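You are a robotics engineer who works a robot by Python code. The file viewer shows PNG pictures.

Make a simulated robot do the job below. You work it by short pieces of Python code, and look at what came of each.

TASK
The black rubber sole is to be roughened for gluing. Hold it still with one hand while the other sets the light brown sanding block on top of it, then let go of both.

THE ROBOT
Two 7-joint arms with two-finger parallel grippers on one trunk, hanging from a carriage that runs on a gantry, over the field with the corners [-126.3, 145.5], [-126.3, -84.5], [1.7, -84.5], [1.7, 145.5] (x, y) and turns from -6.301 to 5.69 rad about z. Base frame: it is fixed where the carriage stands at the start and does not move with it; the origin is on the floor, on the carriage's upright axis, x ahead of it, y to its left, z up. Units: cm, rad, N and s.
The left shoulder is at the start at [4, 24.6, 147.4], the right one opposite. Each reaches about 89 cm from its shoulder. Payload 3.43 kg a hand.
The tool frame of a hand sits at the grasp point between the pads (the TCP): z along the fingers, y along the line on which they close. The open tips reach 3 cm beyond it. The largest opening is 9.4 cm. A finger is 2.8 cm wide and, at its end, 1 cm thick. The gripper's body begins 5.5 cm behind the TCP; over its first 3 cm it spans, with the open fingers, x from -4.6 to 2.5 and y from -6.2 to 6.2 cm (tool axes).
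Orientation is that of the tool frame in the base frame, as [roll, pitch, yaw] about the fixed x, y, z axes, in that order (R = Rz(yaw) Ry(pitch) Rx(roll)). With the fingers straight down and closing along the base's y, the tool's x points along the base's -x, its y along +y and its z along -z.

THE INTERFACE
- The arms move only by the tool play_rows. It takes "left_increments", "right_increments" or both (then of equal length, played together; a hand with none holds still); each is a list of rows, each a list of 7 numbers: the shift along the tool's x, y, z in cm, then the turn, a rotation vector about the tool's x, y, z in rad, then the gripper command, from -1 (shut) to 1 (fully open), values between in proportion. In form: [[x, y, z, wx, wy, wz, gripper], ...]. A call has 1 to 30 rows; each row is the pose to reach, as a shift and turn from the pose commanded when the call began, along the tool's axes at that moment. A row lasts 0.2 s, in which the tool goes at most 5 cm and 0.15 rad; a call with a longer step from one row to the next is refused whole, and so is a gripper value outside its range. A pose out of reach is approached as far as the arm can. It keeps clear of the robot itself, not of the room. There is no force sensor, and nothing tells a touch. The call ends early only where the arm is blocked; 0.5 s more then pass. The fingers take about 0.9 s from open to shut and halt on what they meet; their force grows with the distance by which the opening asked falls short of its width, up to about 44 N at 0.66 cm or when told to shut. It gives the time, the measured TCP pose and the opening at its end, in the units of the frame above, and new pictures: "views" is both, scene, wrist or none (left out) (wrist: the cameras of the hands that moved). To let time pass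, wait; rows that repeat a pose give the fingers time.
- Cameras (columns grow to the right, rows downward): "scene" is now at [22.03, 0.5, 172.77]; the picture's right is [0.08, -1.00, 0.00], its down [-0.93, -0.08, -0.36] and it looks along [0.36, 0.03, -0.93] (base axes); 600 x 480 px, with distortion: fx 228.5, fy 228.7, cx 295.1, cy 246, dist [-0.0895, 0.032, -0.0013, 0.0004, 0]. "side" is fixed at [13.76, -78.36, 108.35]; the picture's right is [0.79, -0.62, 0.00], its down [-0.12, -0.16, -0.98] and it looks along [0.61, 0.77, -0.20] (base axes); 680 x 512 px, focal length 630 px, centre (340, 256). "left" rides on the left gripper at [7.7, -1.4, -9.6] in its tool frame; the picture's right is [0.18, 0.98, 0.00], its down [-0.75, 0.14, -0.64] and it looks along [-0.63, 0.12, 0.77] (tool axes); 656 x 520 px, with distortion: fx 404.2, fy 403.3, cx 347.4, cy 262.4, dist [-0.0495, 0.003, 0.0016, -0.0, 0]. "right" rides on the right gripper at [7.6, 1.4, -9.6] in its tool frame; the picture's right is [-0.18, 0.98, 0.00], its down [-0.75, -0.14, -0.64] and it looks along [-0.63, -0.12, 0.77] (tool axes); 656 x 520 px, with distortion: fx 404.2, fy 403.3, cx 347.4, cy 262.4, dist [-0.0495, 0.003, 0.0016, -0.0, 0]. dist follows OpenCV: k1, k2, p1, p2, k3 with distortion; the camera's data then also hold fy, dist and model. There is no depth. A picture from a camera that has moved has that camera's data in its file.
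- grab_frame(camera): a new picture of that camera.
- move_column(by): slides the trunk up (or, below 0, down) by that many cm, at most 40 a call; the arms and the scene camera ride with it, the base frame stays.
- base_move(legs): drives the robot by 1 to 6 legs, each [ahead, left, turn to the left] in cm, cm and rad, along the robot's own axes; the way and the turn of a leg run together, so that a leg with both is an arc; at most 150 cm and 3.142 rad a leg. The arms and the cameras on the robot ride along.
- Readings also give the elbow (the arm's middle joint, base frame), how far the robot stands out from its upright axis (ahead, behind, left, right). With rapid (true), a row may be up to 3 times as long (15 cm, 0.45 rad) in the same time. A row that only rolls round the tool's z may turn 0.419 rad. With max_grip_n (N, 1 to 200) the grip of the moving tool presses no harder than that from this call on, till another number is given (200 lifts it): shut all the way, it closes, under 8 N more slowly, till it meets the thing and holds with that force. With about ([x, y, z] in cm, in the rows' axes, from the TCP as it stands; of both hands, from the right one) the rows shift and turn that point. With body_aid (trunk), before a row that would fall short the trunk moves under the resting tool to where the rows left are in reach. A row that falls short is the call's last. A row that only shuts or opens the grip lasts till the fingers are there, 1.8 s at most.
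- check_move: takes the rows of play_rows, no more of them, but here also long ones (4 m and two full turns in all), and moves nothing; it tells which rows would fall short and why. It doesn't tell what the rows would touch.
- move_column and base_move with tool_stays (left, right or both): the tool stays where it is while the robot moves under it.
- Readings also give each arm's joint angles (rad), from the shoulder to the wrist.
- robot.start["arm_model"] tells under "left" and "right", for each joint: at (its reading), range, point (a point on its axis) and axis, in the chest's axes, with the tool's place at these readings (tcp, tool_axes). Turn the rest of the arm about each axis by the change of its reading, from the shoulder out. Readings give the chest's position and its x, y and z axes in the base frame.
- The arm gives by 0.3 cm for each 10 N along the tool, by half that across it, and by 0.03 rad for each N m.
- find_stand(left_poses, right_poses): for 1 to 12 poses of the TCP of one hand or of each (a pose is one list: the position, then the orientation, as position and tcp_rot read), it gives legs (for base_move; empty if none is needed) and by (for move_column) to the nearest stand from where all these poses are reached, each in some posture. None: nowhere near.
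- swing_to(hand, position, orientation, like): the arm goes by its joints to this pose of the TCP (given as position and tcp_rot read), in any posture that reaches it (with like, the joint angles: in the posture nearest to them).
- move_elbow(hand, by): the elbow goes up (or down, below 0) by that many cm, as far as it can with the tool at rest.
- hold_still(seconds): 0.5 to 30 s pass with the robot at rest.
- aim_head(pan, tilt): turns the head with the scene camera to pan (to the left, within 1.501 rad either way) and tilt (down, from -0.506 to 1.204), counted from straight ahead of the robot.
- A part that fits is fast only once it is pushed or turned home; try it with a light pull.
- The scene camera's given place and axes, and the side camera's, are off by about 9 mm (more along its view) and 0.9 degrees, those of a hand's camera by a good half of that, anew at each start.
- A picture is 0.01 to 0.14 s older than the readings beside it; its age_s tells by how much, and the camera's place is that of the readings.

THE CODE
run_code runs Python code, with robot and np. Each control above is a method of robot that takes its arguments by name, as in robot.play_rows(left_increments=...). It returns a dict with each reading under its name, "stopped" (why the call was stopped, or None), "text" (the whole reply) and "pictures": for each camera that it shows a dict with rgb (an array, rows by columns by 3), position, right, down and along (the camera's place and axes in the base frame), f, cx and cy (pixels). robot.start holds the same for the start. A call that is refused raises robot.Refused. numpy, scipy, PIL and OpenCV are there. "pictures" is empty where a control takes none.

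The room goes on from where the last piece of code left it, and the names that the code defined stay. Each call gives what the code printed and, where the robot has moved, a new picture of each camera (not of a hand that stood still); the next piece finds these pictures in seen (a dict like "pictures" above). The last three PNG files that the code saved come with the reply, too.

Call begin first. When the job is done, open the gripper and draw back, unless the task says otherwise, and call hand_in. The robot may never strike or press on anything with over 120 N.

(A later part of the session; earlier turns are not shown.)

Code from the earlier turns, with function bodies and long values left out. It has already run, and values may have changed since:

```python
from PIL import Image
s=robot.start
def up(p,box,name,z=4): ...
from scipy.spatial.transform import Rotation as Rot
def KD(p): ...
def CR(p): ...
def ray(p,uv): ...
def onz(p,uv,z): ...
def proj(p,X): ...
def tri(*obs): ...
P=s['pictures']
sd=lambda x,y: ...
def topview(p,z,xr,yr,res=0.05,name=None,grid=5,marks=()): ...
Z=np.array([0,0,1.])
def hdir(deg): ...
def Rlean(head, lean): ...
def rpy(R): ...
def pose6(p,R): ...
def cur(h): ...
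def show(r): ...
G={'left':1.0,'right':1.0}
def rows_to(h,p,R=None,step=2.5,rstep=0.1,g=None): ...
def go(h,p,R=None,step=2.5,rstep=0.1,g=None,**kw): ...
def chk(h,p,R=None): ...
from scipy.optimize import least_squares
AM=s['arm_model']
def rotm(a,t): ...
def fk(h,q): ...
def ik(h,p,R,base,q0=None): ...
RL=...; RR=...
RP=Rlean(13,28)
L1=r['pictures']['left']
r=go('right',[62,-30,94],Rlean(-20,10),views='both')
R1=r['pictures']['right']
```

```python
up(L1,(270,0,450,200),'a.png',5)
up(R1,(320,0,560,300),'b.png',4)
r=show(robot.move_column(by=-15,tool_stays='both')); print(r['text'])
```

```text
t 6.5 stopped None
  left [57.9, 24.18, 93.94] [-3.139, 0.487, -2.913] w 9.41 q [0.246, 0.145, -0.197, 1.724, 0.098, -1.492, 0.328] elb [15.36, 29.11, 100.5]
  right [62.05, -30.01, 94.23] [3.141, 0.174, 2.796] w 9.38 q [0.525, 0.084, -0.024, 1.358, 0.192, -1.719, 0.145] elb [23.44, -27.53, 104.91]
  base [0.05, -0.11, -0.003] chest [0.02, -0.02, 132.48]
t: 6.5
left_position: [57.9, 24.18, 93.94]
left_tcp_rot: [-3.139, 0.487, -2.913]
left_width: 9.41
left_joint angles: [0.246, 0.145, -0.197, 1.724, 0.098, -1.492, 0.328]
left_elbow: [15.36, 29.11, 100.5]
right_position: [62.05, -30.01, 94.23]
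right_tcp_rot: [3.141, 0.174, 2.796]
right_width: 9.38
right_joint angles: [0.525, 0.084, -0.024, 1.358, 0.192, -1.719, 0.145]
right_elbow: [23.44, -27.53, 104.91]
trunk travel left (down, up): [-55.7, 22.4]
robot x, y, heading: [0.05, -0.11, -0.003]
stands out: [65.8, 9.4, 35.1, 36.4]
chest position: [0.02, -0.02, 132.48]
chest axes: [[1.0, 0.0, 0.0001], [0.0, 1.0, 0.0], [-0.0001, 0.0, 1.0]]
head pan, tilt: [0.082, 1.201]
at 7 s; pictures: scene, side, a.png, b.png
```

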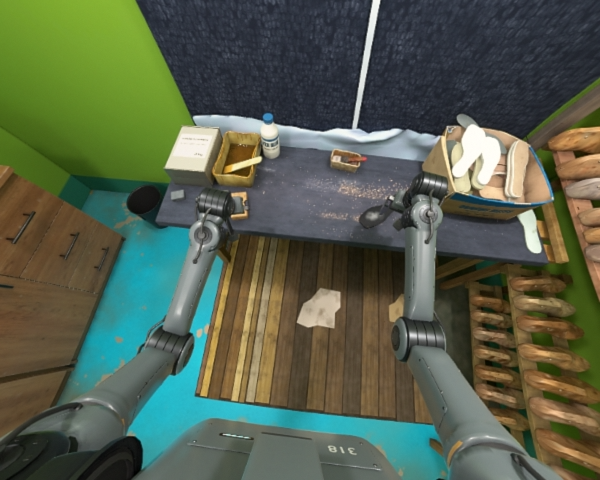

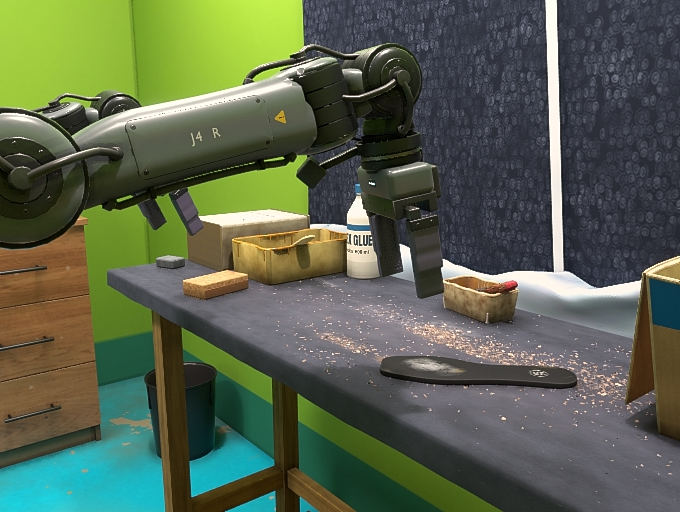

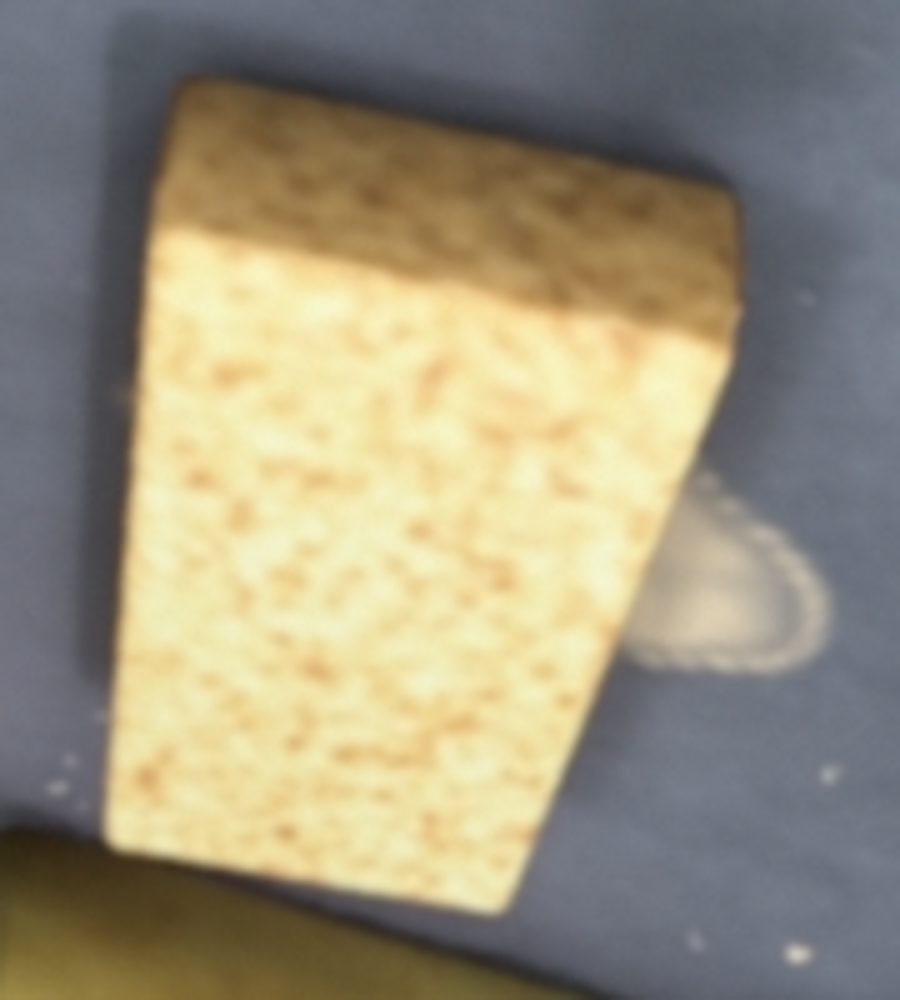

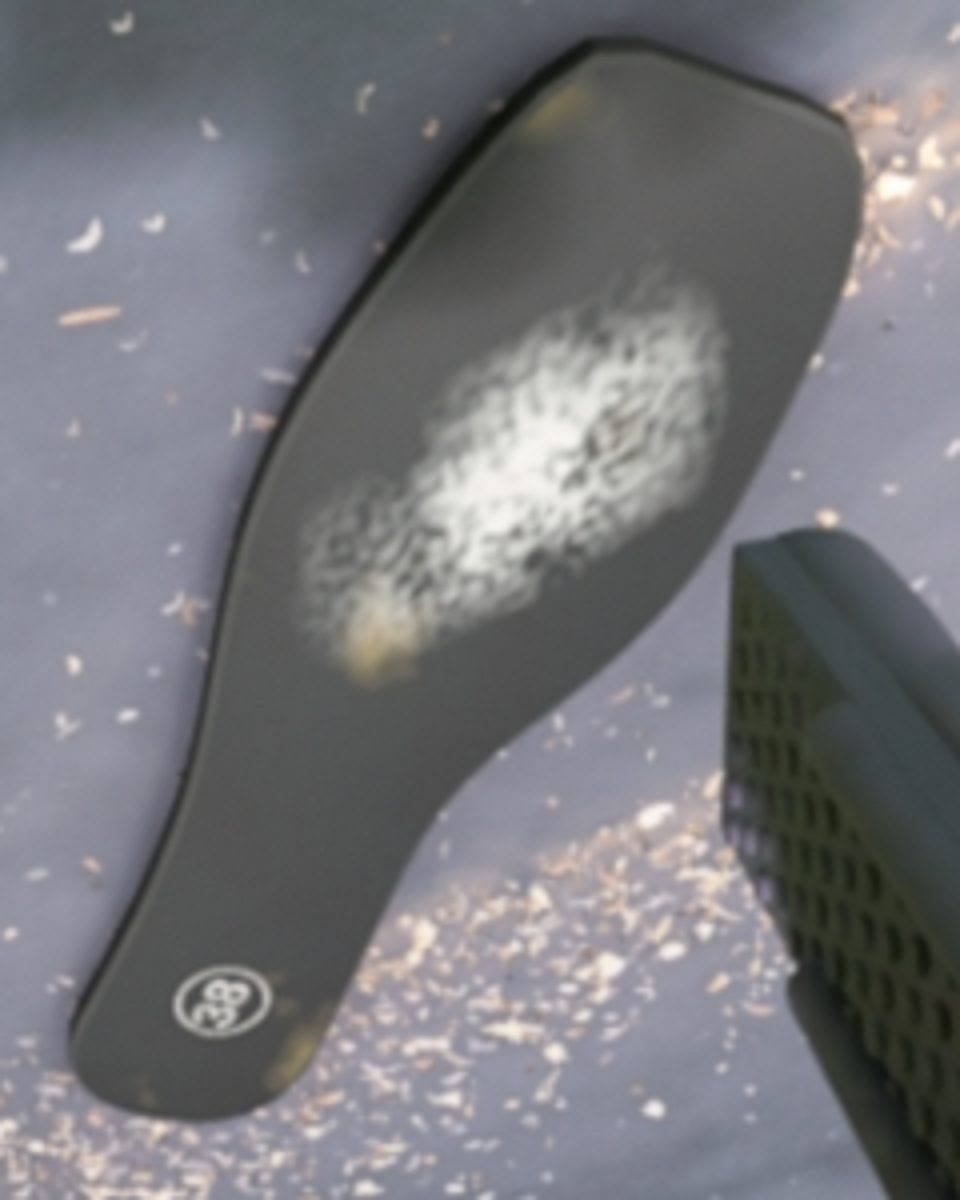

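```python
f=lambda x0,y0,z:(lambda x,y:(x0+x/z-.5+.5/z,y0+y/z-.5+.5/z))
l0=f(350,200,6); l1=f(270,0,5)
for a0,a1 in [((262,283),(152,228)),((660,276),(735,342)),((240,755),(104,846)),((576,749),(503,914)),((250,200),(185,74)),((626,186),(738,192)),((387,710),(287,831)),((400,568),(316,668))]:
    print(tri((P['left'],l0(*a0)),(L1,l1(*a1))))
r0=f(290,150,5); r1=f(320,0,4)
print('sole')
for a0,a1 in [((298,813),(222,1001)),((858,178),(555,110))]:
    print(tri((P['right'],r0(*a0)),(R1,r1(*a1))))
print('table')
for a0,a1 in [((440,198),(90,317)),((252,113),(153,222))][:1]+[((461,141),(86,236)),((519,148),(153,222)),((323,524),(127,715)),((294,466),(73,664)),((949,537),(826,517))]:
    print(tri((P['right'],r0(*a0)),(R1,r1(*a1))))
for h,p in (('left',P['left']),('right',P['right'])):
    p0=np.array(s[h+'_position']);R0=Rot.from_euler('xyz',s[h+'_tcp_rot']).as_matrix()
    print(h,proj(p,[p0+R0@np.array([x,y,3]) for y in(-4.7,4.7) for x in (1.4,-1.4)]).round(1))
up(P['left'],(130,120,560,300),'a.png',3)
up(P['right'],(150,110,580,290),'b.png',3)
```

```text
(array([63.65, 22.6 , 79.21]), [0.07, 0.07])
(array([65.12, 30.98, 75.15]), [0.06, 0.06])
(array([74.65, 25.04, 79.71]), [0.04, 0.04])
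(array([73.72, 31.65, 79.34]), [0.08, 0.08])
(array([63.68, 22.63, 76.64]), [0.16, 0.16])
(array([65.04, 30.91, 72.3 ]), [0.11, 0.11])
(array([73.27, 27.64, 79.36]), [0.06, 0.06])
(array([69.79, 26.85, 79.06]), [0.0, 0.0])
sole
(array([ 78.16, -36.13,  78.61]), [0.02, 0.02])
(array([ 63.95, -23.79,  79.13]), [0.02, 0.02])
table
(array([ 63.68, -30.88,  78.04]), [0.03, 0.03])
(array([ 62.66, -30.35,  77.92]), [0.0, 0.0])
(array([ 62.95, -29.38,  77.99]), [0.01, 0.01])
(array([ 70.63, -34.22,  77.99]), [0.01, 0.01])
(array([ 69.22, -34.54,  77.81]), [0.01, 0.01])
(array([ 73.05, -21.83,  78.21]), [0.05, 0.05])
left [[211.7 146.8]
 [213.6 217.7]
 [485.7 193. ]
 [457.8 254.1]]
right [[214.1 192.2]
 [241.  251.7]
 [479.9 146.9]
 [478.6 215.8]]
at 7 s; pictures: a.png, b.png
```

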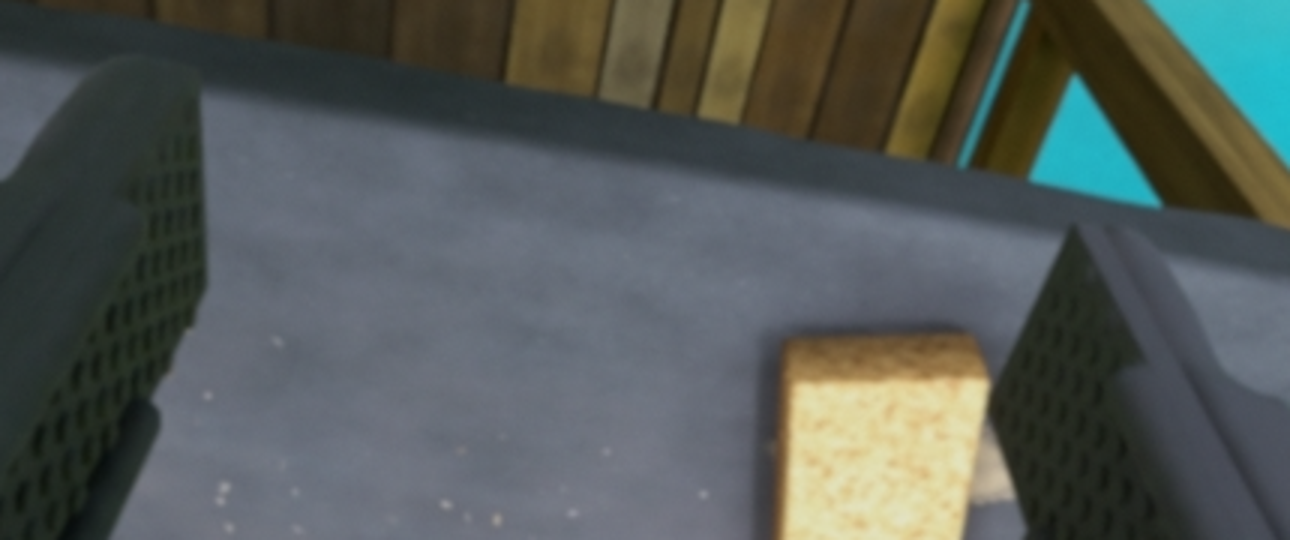

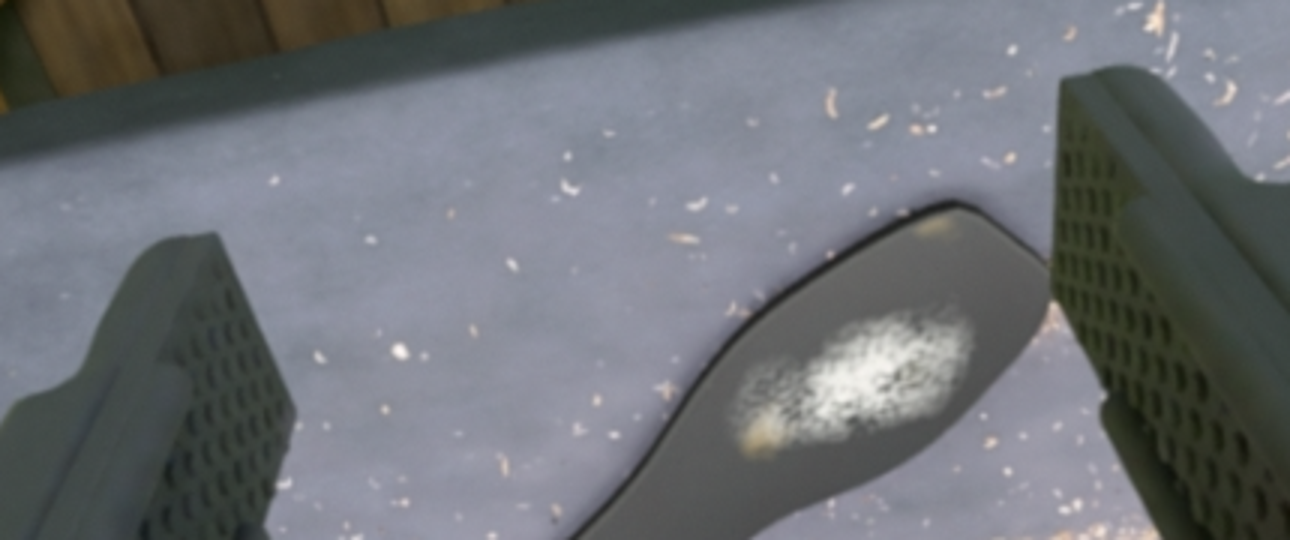

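```python
def snap(r,h): 
    p=dict(r['pictures'][h]); p['tp']=np.array(r[h+'_position']); p['tR']=Rot.from_euler('xyz',r[h+'_tcp_rot']).as_matrix(); return p
L0=snap(s,'left'); R0_=snap(s,'right')
for pic,pp,rr in ((L1,[57.86,24.2,93.89],[-3.139,0.487,-2.913]),(R1,[62.01,-30.01,94.2],[3.141,0.174,2.796])):
    pic['tp']=np.array(pp);pic['tR']=Rot.from_euler('xyz',rr).as_matrix()
r=go('left',[63,26,92],Rlean(13,-3),views='wrist'); L2=snap(r,'left')
r=go('left',[58,28.5,89],Rlean(-15,15),views='wrist'); L3=snap(r,'left')
Image.fromarray(L2['rgb']).resize((1312,1040),Image.BICUBIC).save('a.png')
Image.fromarray(L3['rgb']).resize((1312,1040),Image.BICUBIC).save('b.png')
```

```text
t 8.2 stopped None
  left [63.27, 25.96, 92.0] [3.14, -0.054, -2.918] w 9.41 q [0.691, 0.014, 0.023, 1.038, 0.023, -1.782, 0.176] elb [27.95, 25.18, 108.15]
  right [61.91, -30.03, 94.23] [3.141, 0.174, 2.796] w 9.38 q [0.525, 0.084, -0.024, 1.356, 0.192, -1.717, 0.145] elb [23.44, -27.53, 104.91]
  base [0.05, -0.11, -0.003] chest [0.01, -0.02, 132.48]
t 9.9 stopped None
  left [57.72, 28.66, 88.92] [3.14, 0.271, 2.882] w 9.41 q [0.328, -0.051, 0.239, 1.504, -0.255, -1.573, -0.23] elb [17.94, 23.71, 101.55]
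  right [61.92, -30.04, 94.23] [3.141, 0.174, 2.796] w 9.38 q [0.525, 0.082, -0.024, 1.356, 0.192, -1.717, 0.145] elb [23.54, -27.17, 104.74]
  base [0.05, -0.11, -0.003] chest [0.01, -0.03, 132.48]
at 10 s; pictures: scene, left, side, a.png, b.png
```

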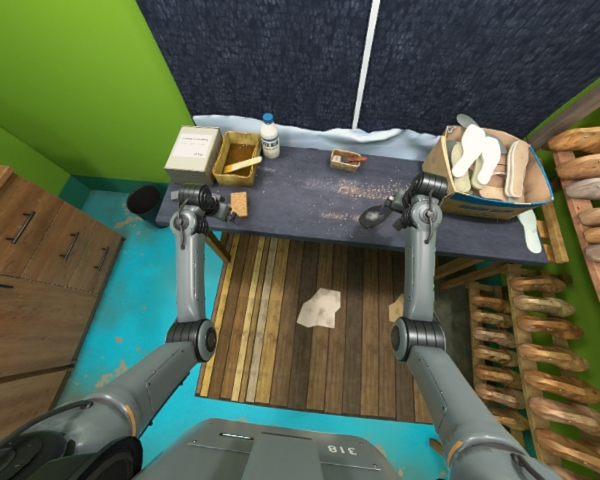

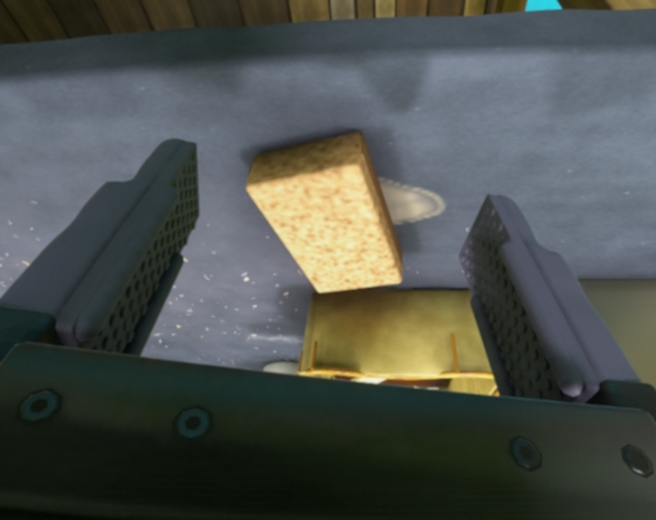

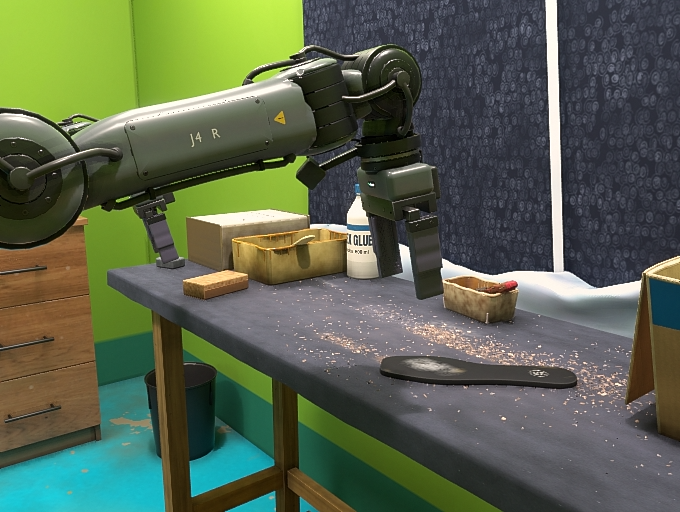

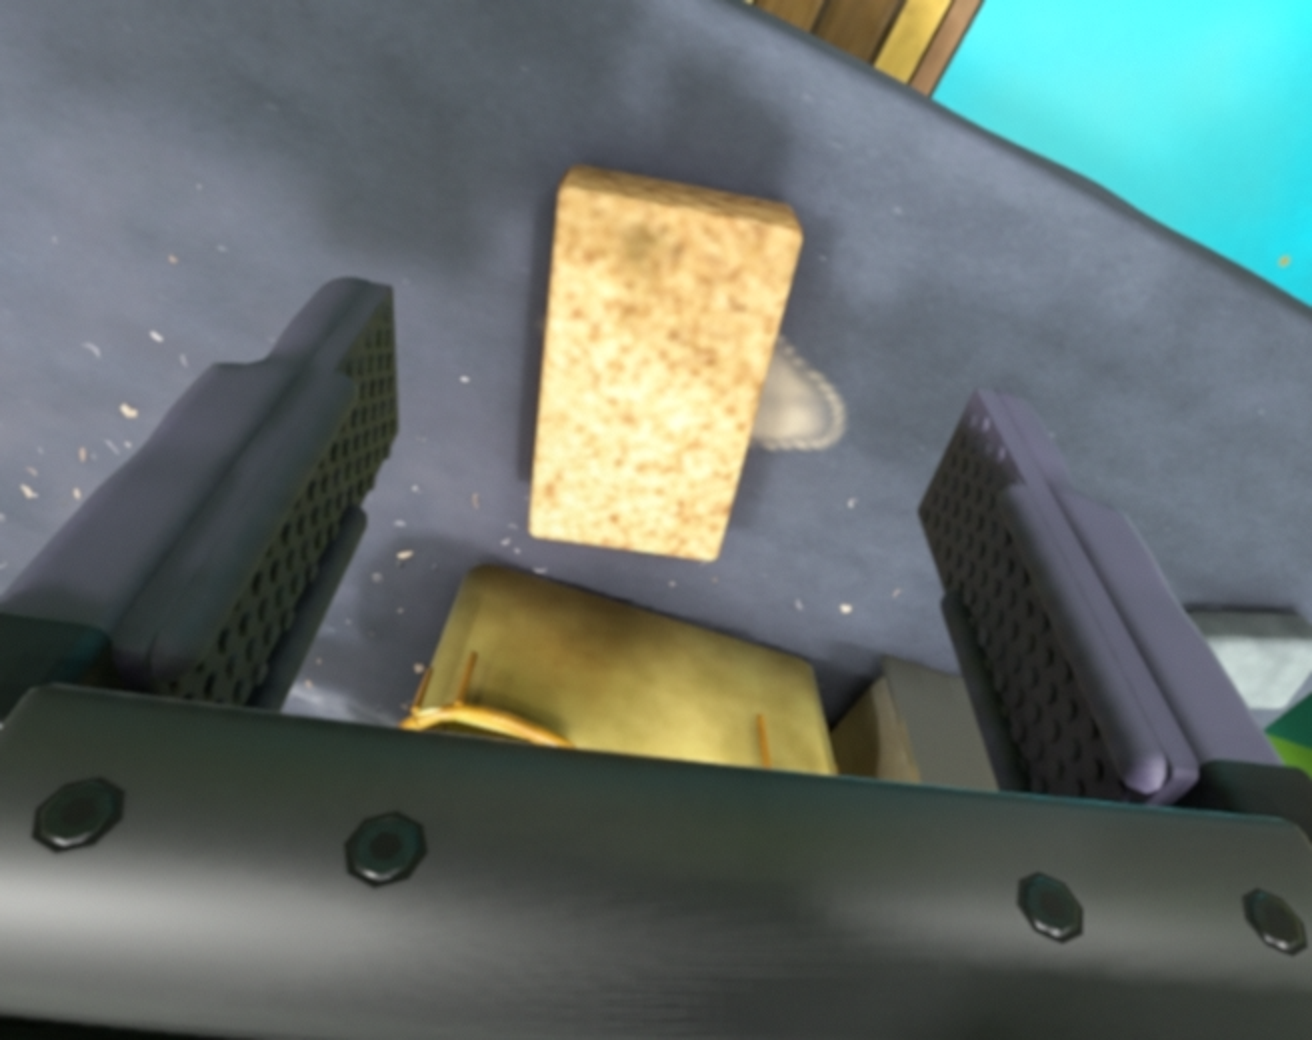

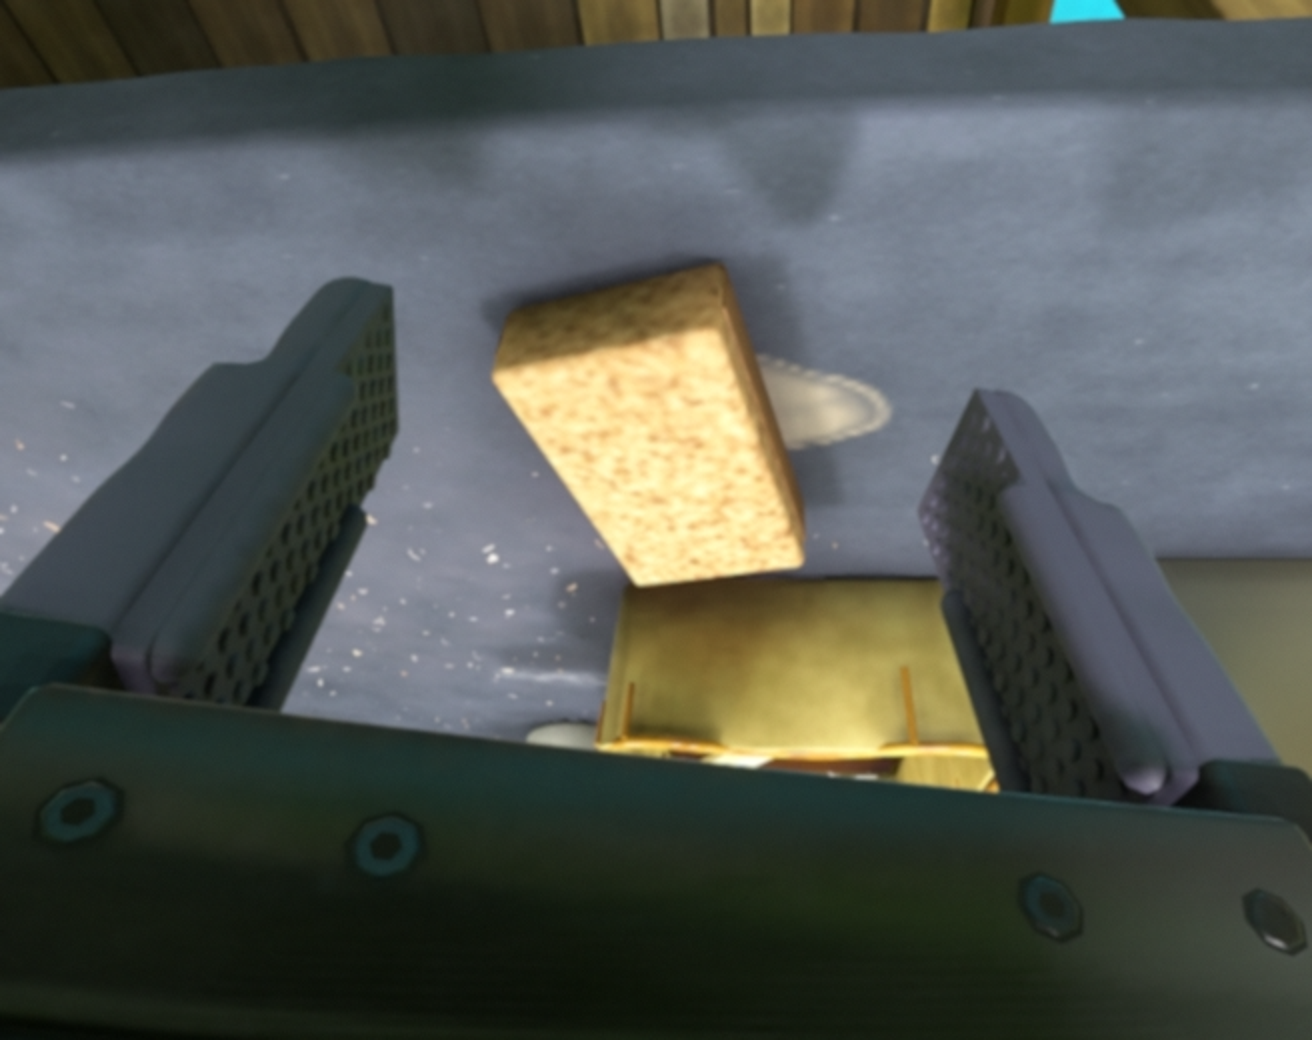

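```python
def corr(p,e):
    q=dict(p); C=CR(p); q['position']=np.array(p['position'])+C@e[:3]; C2=C@Rot.from_rotvec(e[3:6]).as_matrix()
    q['right'],q['down'],q['along']=C2.T; return q
h2=f(0,0,2)
# corner order: near-right, near-left, far-right, far-left (top), near-right, near-left (bottom)
obsL=[(L0,[l0(*u) for u in[(262,283),(660,276),(240,755),(576,749),(250,200),(626,186)]]),
(L1,[l1(*u) for u in[(152,228),(737,342),(104,846),(503,914),(183,72),(738,192)]]),
(L2,[h2(*u) for u in[(559,186),(803,232),(529,535),(717,561),(573,165),(793,204)]]),
(L3,[h2(*u) for u in[(493,375),(717,327),(637,586),(802,566),(510,310),(719,262)]])]
tipsL=[h2(392,287),h2(398,432),h2(977,390),h2(919,514)]
def corners(b):
    cx,cy,zt,yaw,l,w,hh=b; u=hdir(yaw);v=np.cross(Z,u);c=np.array([cx,cy,zt])
    return np.array([c-u*l/2-v*w/2,c-u*l/2+v*w/2,c+u*l/2-v*w/2,c+u*l/2+v*w/2,c-u*l/2-v*w/2-Z*hh,c-u*l/2+v*w/2-Z*hh])
def res(x):
    e=x[7:13];out=[]
    for p,uv in obsL: out+=list((proj(corr(p,e),corners(x[:7]))-np.array(uv)).ravel()/1.0)
    hw,hx,tz=x[13:16]
    out+=list((proj(corr(L0,e),[L0['tp']+L0['tR']@np.array([xx,y,tz]) for y in(-hw,hw) for xx in (hx,-hx)])-np.array(tipsL)).ravel()/1.5)
    return np.r_[out,e[:3]/0.35,e[3:]/0.007,(hw-4.75)/.2,(hx-1.4)/.1,(tz-3)/.15]
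o=least_squares(res,np.r_[66.6,26.2,81,13,10.7,6.4,2.8,np.zeros(6),4.7,1.4,3])
print(o.x.round(3)); print(o.fun.round(1)); print(np.sqrt(np.diag(np.linalg.inv(o.jac.T@o.jac))).round(3))
eL=o.x[7:13]; blk=o.x[:7]
```

```text
[ 6.7320e+01  2.6979e+01  8.0439e+01  1.3395e+01  1.1095e+01  6.1760e+00
  2.4700e+00  5.7000e-02 -2.4300e-01  5.9200e-01 -2.0000e-03  1.0000e-02
 -9.0000e-03  4.8660e+00  1.3880e+00  3.2110e+00]
[ 0.6  1.   0.2  0.2  0.6  0.7  0.1  0.2  0.3 -0.6  0.4 -0.1 -0.6  0.2
 -1.8  1.8 -0.  -0.3 -0.5 -0.  -0.3  0.  -1.1  0.1  1.2  0.   0.3 -0.1
  0.5  0.  -0.6 -0.1 -0.3 -1.2 -0.2  0.4 -1.2 -1.2  0.3 -0.4  0.7 -1.
  1.5 -0.7 -0.9  0.   0.9  0.   0.4 -0.1  0.2  0.2  0.4  0.7 -0.1  0.3
  0.2 -0.7  1.7 -0.3  1.5 -1.3  0.6 -0.1  1.4]
[0.061 0.047 0.074 0.203 0.075 0.041 0.051 0.052 0.074 0.106 0.003 0.003
 0.003 0.055 0.031 0.11 ]
at 10 s; pictures: none, as the robot has not moved
```

```python
RP=Rlean(13.4,28); b=hdir(13.4)
pg=np.array([67.32,26.98,82.05])-0.8*b
r=go('left',pg+[0,0,8]-2*b,RP)
r=go('left',pg+[0,0,3],RP,step=1.5,views='wrist'); L4=snap(r,'left')
print(proj(corr(L4,eL),corners(blk)).round(0))
```

```text
t 11.5 stopped None
  left [64.66, 26.41, 90.11] [3.141, 0.482, -2.904] w 9.41 q [0.407, 0.082, -0.136, 1.375, 0.15, -1.314, 0.206] elb [20.09, 27.09, 102.99]
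  right [61.93, -30.03, 94.23] [3.141, 0.174, 2.796] w 9.38 q [0.525, 0.084, -0.024, 1.356, 0.192, -1.717, 0.145] elb [23.5, -27.46, 104.56]
  base [0.05, -0.11, -0.003] chest [0.02, -0.02, 132.48]
t 12.7 stopped None
  left [66.41, 26.91, 84.95] [-3.141, 0.491, -2.907] w 9.41 q [0.454, 0.047, -0.098, 1.162, 0.159, -1.141, 0.164] elb [21.72, 25.91, 103.31]
  right [61.91, -30.03, 94.22] [3.141, 0.174, 2.796] w 9.38 q [0.525, 0.084, -0.024, 1.358, 0.192, -1.719, 0.145] elb [23.5, -27.46, 104.56]
  base [0.05, -0.11, -0.003] chest [-0.05, -0.02, 132.5]
[[247. -16.]
 [504.  44.]
 [257. 214.]
 [385. 235.]
 [266. -77.]
 [497. -19.]]
at 13 s; pictures: scene, left, side
```

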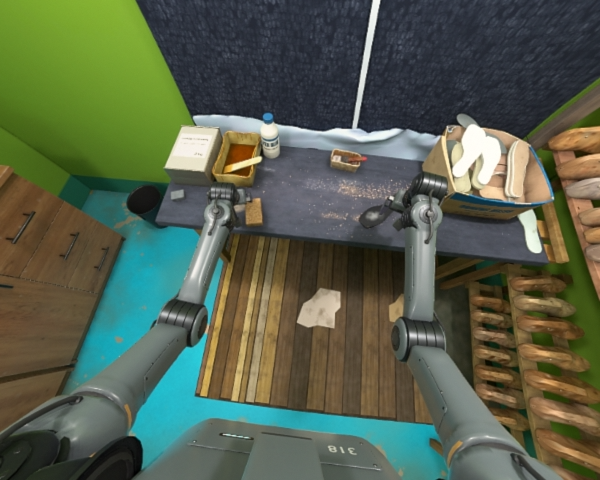

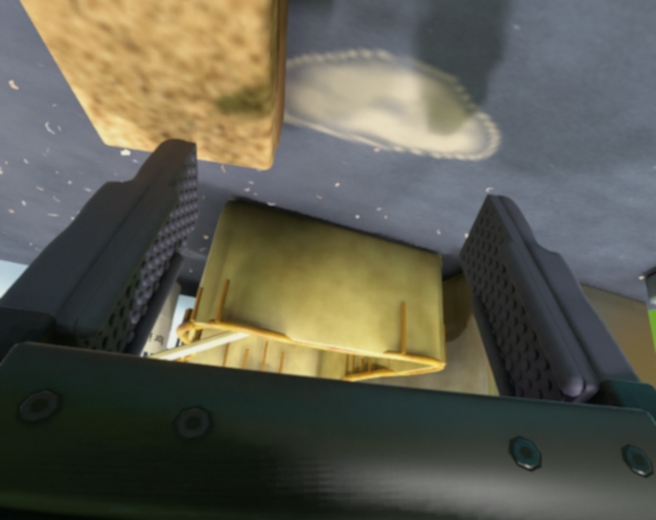

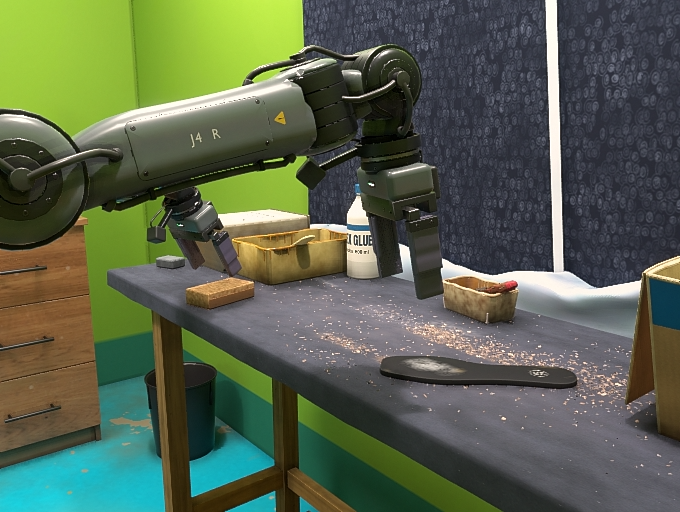

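```python
side_a=seen['side']
r=go('left',pg+[0,0,10]-1*b,RP,step=2)
r=go('left',[60,22,92],Rlean(10,3),views='both'); L5=snap(r,'left')
Image.fromarray(L5['rgb']).resize((1312,1040),Image.BICUBIC).save('a.png')
up(side_a,(140,200,340,330),'b.png',5)
```

```text
t 13.9 stopped None
  left [65.83, 26.38, 92.08] [-3.14, 0.489, -2.916] w 9.41 q [0.445, 0.07, -0.127, 1.377, 0.185, -1.342, 0.15] elb [21.44, 26.63, 103.11]
  right [61.94, -30.01, 94.23] [3.141, 0.174, 2.796] w 9.38 q [0.525, 0.084, -0.024, 1.358, 0.192, -1.719, 0.145] elb [23.5, -27.46, 104.56]
  base [0.05, -0.11, -0.003] chest [-0.03, -0.02, 132.49]
t 15.3 stopped None
  left [59.69, 21.72, 91.83] [3.135, 0.053, -2.963] w 9.41 q [0.515, 0.0, -0.117, 1.325, 0.162, -1.789, 0.124] elb [23.7, 24.39, 104.41]
  right [61.89, -30.03, 94.21] [3.141, 0.174, 2.796] w 9.38 q [0.525, 0.084, -0.024, 1.358, 0.192, -1.719, 0.145] elb [23.5, -27.46, 104.56]
  base [0.05, -0.11, -0.003] chest [-0.06, -0.02, 132.49]
at 15 s; pictures: scene, left, side, a.png, b.png
```

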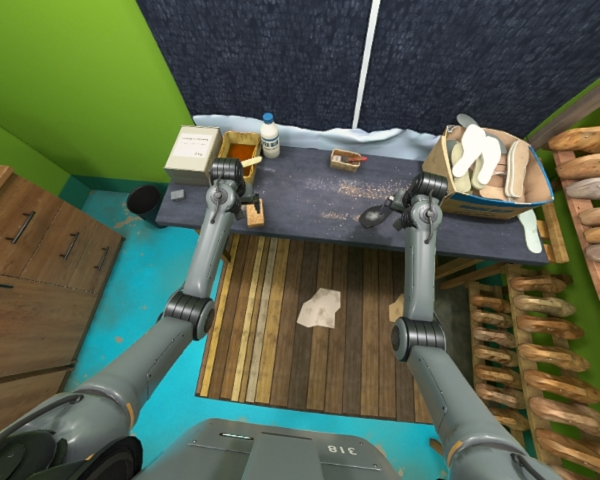

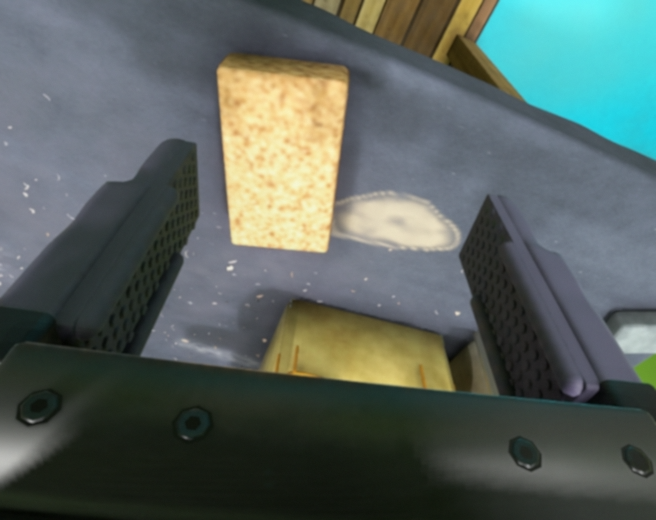

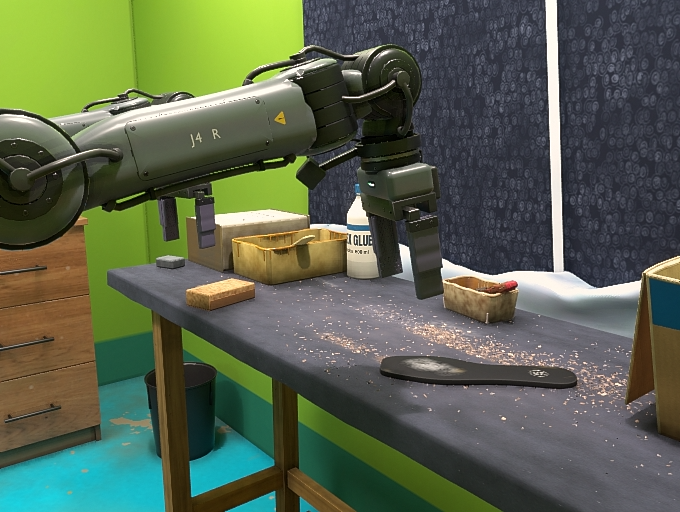

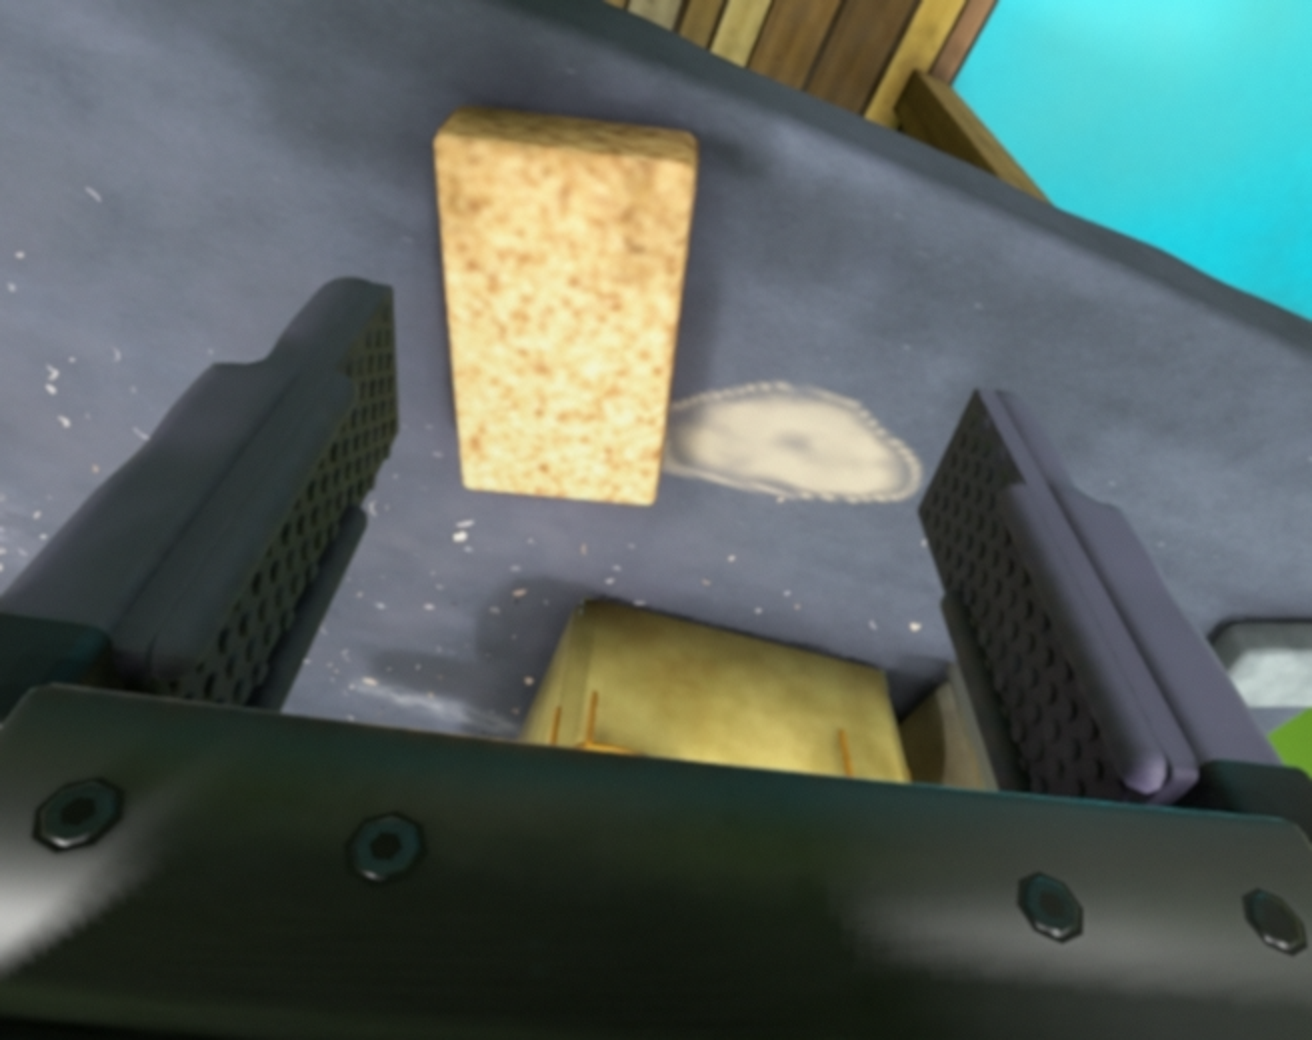

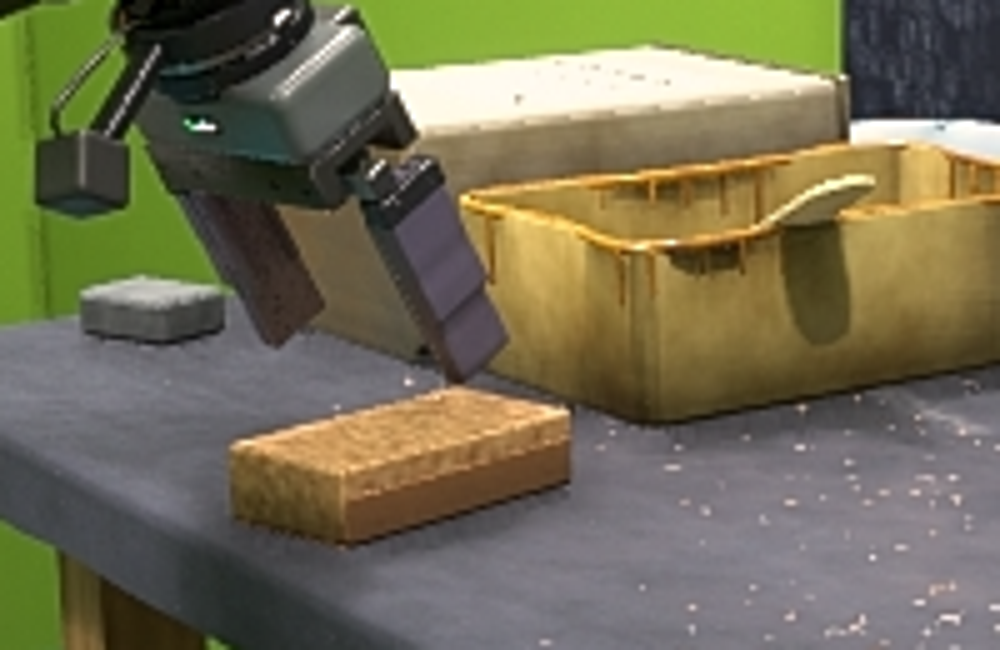

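```python
uv=[h2(*u) for u in[(433,137),(699,165),(463,489),(656,505),(459,108),(693,133)]]
o=least_squares(lambda x:(proj(corr(L5,eL),corners([x[0],x[1],blk[2],x[2],*blk[4:]]))-np.array(uv)).ravel(),[64,21,13])
print(o.x.round(2),o.fun.round(1))
blk2=np.array([o.x[0],o.x[1],blk[2],o.x[2],*blk[4:]])
RP=Rlean(blk2[3],28); b=hdir(blk2[3])
pg=np.array([blk2[0],blk2[1],82.05])-0.8*b
r=go('left',pg+[0,0,8]-1*b,RP)
r=go('left',pg+[0,0,3.5],RP,step=1.5,views='wrist'); L6=snap(r,'left')
print(pg,proj(corr(L6,eL),corners(blk2)).round(0))
```

```text
[64.67 19.98 14.66] [ 1.  -0.4 -2.2  0.5  1.6  0.  -0.7  0.5 -0.3 -1.1  0.9  0.3]
t 16.6 stopped None
  left [63.09, 19.68, 90.13] [3.141, 0.49, -2.887] w 9.41 q [0.4, 0.082, -0.344, 1.419, 0.284, -1.351, 0.298] elb [19.98, 26.38, 102.33]
  right [61.89, -30.02, 94.21] [3.141, 0.174, 2.796] w 9.38 q [0.525, 0.084, -0.024, 1.358, 0.192, -1.719, 0.145] elb [23.5, -27.46, 104.56]
  base [0.05, -0.11, -0.003] chest [-0.06, -0.02, 132.49]
t 17.9 stopped None
  left [63.96, 19.66, 85.6] [-3.14, 0.49, -2.887] w 9.41 q [0.405, 0.047, -0.316, 1.271, 0.257, -1.215, 0.304] elb [20.37, 25.55, 102.38]
  right [61.9, -30.03, 94.22] [3.141, 0.174, 2.796] w 9.38 q [0.525, 0.084, -0.024, 1.358, 0.192, -1.719, 0.145] elb [23.5, -27.46, 104.56]
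  base [0.05, -0.11, -0.003] chest [-0.05, -0.02, 132.5]
[63.89351641 19.77691376 82.05      ] [[265. -38.]
 [518.  23.]
 [267. 203.]
 [394. 224.]
 [283. -95.]
 [510. -37.]]
at 18 s; pictures: scene, left, side
```

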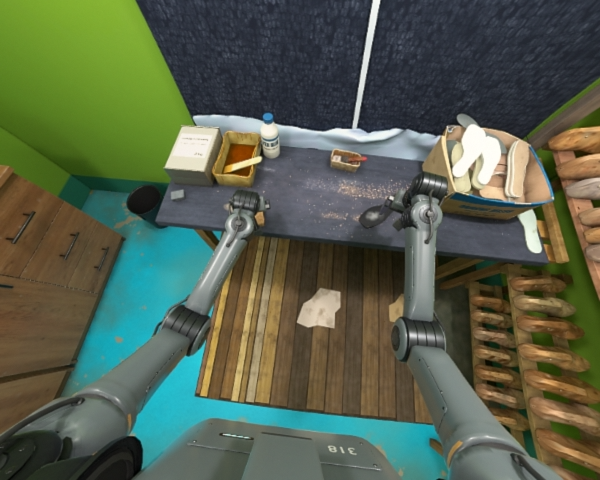

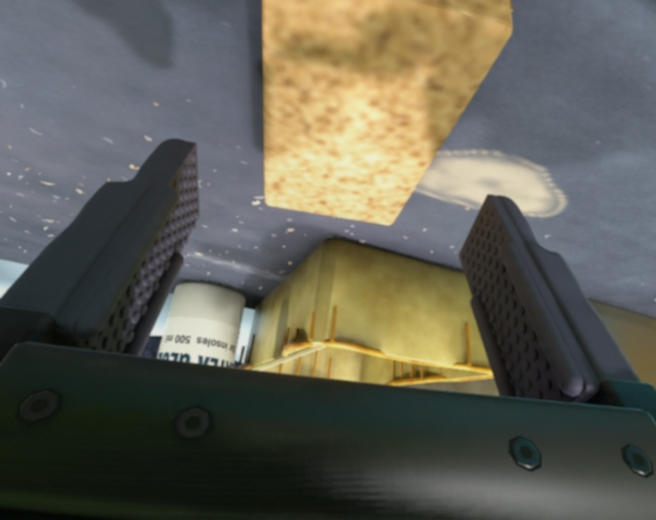

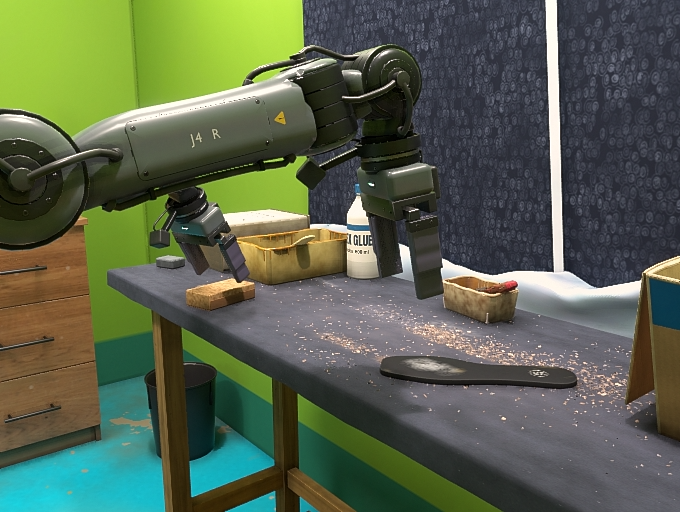

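```python
def grip(h,g,n=3,**kw):
    G[h]=g
    return show(robot.play_rows(**{h+'_increments':[[0,0,0,0,0,0,g]]*n},**kw))
r=go('left',pg,RP,step=0.8,views='wrist'); L7=snap(r,'left')
Image.fromarray(L7['rgb']).save('a.png')
r=grip('left',-1,4,max_grip_n=25,views='both'); L8=snap(r,'left')
up(r['pictures']['side'],(140,200,340,330),'b.png',5)
```

```text
t 19.4 stopped None
  left [63.96, 20.07, 81.97] [3.141, 0.49, -2.887] w 9.41 q [0.403, 0.031, -0.297, 1.171, 0.237, -1.115, 0.312] elb [20.02, 24.87, 102.33]
  right [61.92, -30.02, 94.23] [3.141, 0.174, 2.796] w 9.38 q [0.525, 0.084, -0.024, 1.358, 0.192, -1.719, 0.145] elb [23.5, -27.46, 104.56]
  base [0.05, -0.11, -0.003] chest [-0.04, -0.01, 132.49]
t 21.9 stopped None
  left [63.96, 20.03, 82.0] [3.14, 0.484, -2.88] w 6.12 q [0.407, 0.03, -0.297, 1.166, 0.243, -1.122, 0.314] elb [20.28, 24.73, 102.18]
  right [61.92, -30.03, 94.23] [3.141, 0.174, 2.796] w 9.38 q [0.525, 0.084, -0.024, 1.358, 0.192, -1.719, 0.145] elb [23.5, -27.46, 104.56]
  base [0.05, -0.11, -0.003] chest [-0.04, -0.02, 132.49]
Traceback (most recent call last):
  File "code15", line 8, in <module>
    up(r['pictures']['side'],(140,200,340,330),'b.png',5)
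       ~~~~~~~~~~~~~^^^^^^^^
KeyError: 'side'
at 22 s; pictures: scene, left, side, a.png
```

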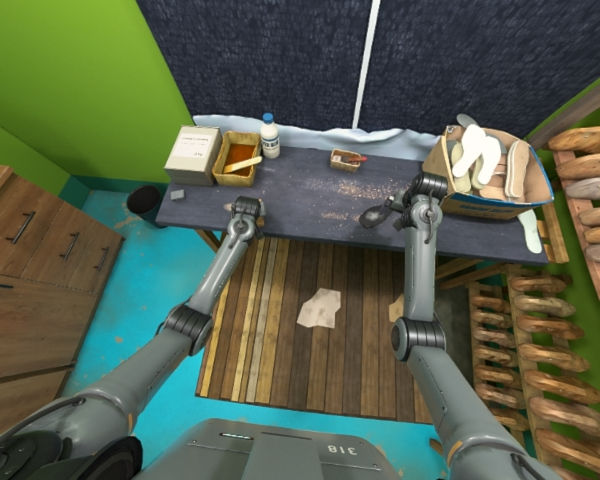

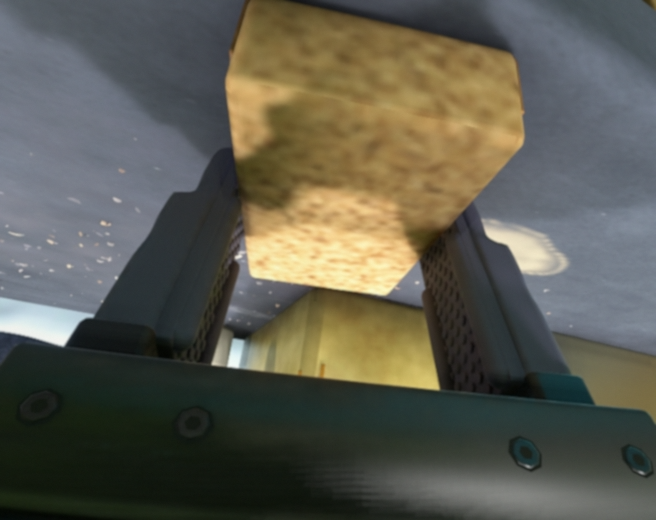

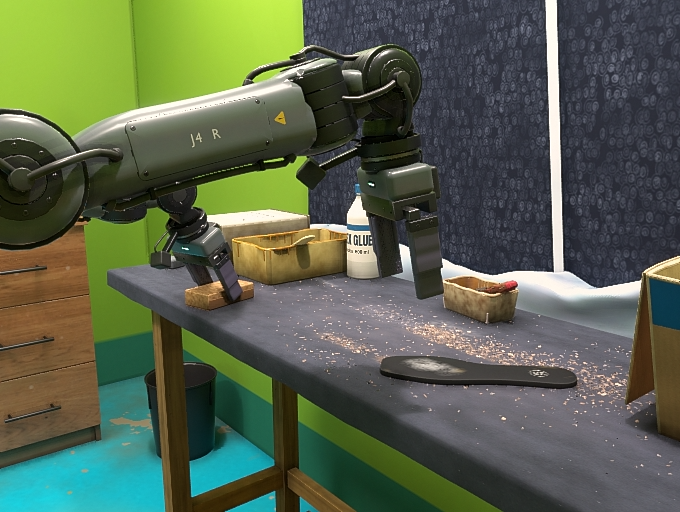

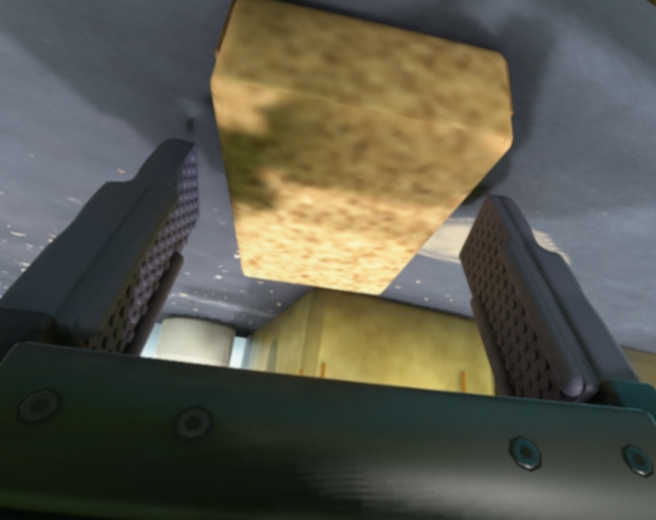

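```python
pL,RLg=cur('left')
r=go('left',pL+[0,0,3],step=0.8)
r=go('left',[60,20,95],step=2,views='wrist'); L9=snap(r,'left')
r=go('right',[59,-14,96],Rlean(10,10),views='wrist'); R2=snap(r,'right')
r=show(robot.base_move(legs=[[1.4,-28,0],[0,0,0.225]])); print(r['text'])
r=robot.grab_frame(camera='left');print(r.keys())
```

```text
t 23.0 stopped None
  left [63.92, 19.92, 84.92] [3.14, 0.484, -2.88] w 6.12 q [0.405, 0.044, -0.309, 1.253, 0.258, -1.204, 0.302] elb [20.01, 25.27, 102.25]
  right [61.92, -30.01, 94.22] [3.141, 0.174, 2.796] w 9.38 q [0.525, 0.084, -0.024, 1.358, 0.192, -1.719, 0.145] elb [23.5, -27.46, 104.56]
  base [0.05, -0.11, -0.003] chest [-0.04, -0.01, 132.49]
t 24.7 stopped None
  left [59.82, 20.16, 95.2] [3.14, 0.483, -2.88] w 6.12 q [0.361, 0.15, -0.384, 1.644, 0.333, -1.532, 0.298] elb [18.36, 28.47, 101.7]
  right [61.91, -30.02, 94.22] [3.141, 0.174, 2.796] w 9.38 q [0.525, 0.084, -0.024, 1.358, 0.192, -1.719, 0.145] elb [23.5, -27.46, 104.56]
  base [0.05, -0.11, -0.003] chest [-0.04, -0.02, 132.49]
t 27.0 stopped None
  left [59.84, 20.13, 95.18] [3.14, 0.483, -2.88] w 6.12 q [0.361, 0.15, -0.384, 1.644, 0.333, -1.532, 0.298] elb [18.36, 28.47, 101.7]
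  right [58.97, -13.95, 95.91] [-3.138, 0.18, -2.973] w 9.38 q [0.463, -0.108, -0.11, 1.492, -0.213, -1.789, 0.176] elb [22.17, -20.76, 103.58]
  base [0.05, -0.11, -0.003] chest [-0.04, -0.02, 132.47]
t 29.6 stopped None
  left [55.25, 4.24, 95.08] [-3.139, 0.483, -2.654] w 6.12 q [0.36, 0.148, -0.382, 1.646, 0.332, -1.531, 0.297] elb [12.85, 3.3, 101.87]
  right [62.02, -28.96, 95.8] [-3.137, 0.178, -2.749] w 9.38 q [0.463, -0.108, -0.11, 1.491, -0.211, -1.789, 0.178] elb [27.13, -43.53, 103.83]
  base [1.45, -28.42, 0.227] chest [1.37, -28.46, 132.43]
t: 29.6
left_position: [55.25, 4.24, 95.08]
left_tcp_rot: [-3.139, 0.483, -2.654]
left_width: 6.12
left_joint angles: [0.36, 0.148, -0.382, 1.646, 0.332, -1.531, 0.297]
left_elbow: [12.85, 3.3, 101.87]
right_position: [62.02, -28.96, 95.8]
right_tcp_rot: [-3.137, 0.178, -2.749]
right_width: 9.38
right_joint angles: [0.463, -0.108, -0.11, 1.491, -0.211, -1.789, 0.178]
right_elbow: [27.13, -43.53, 103.83]
trunk travel left (down, up): [-55.7, 22.4]
robot x, y, heading: [1.45, -28.42, 0.227]
stands out: [63.3, 9.4, 35.3, 30.9]
chest position: [1.37, -28.46, 132.43]
chest axes: [[0.9748, 0.223, -0.0002], [-0.223, 0.9748, 0.0005], [0.0003, -0.0004, 1.0]]
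head pan, tilt: [0.084, 1.201]
dict_keys(['stopped', 'text', 'taken', 'pictures'])
at 30 s; pictures: scene, right, left, side
```

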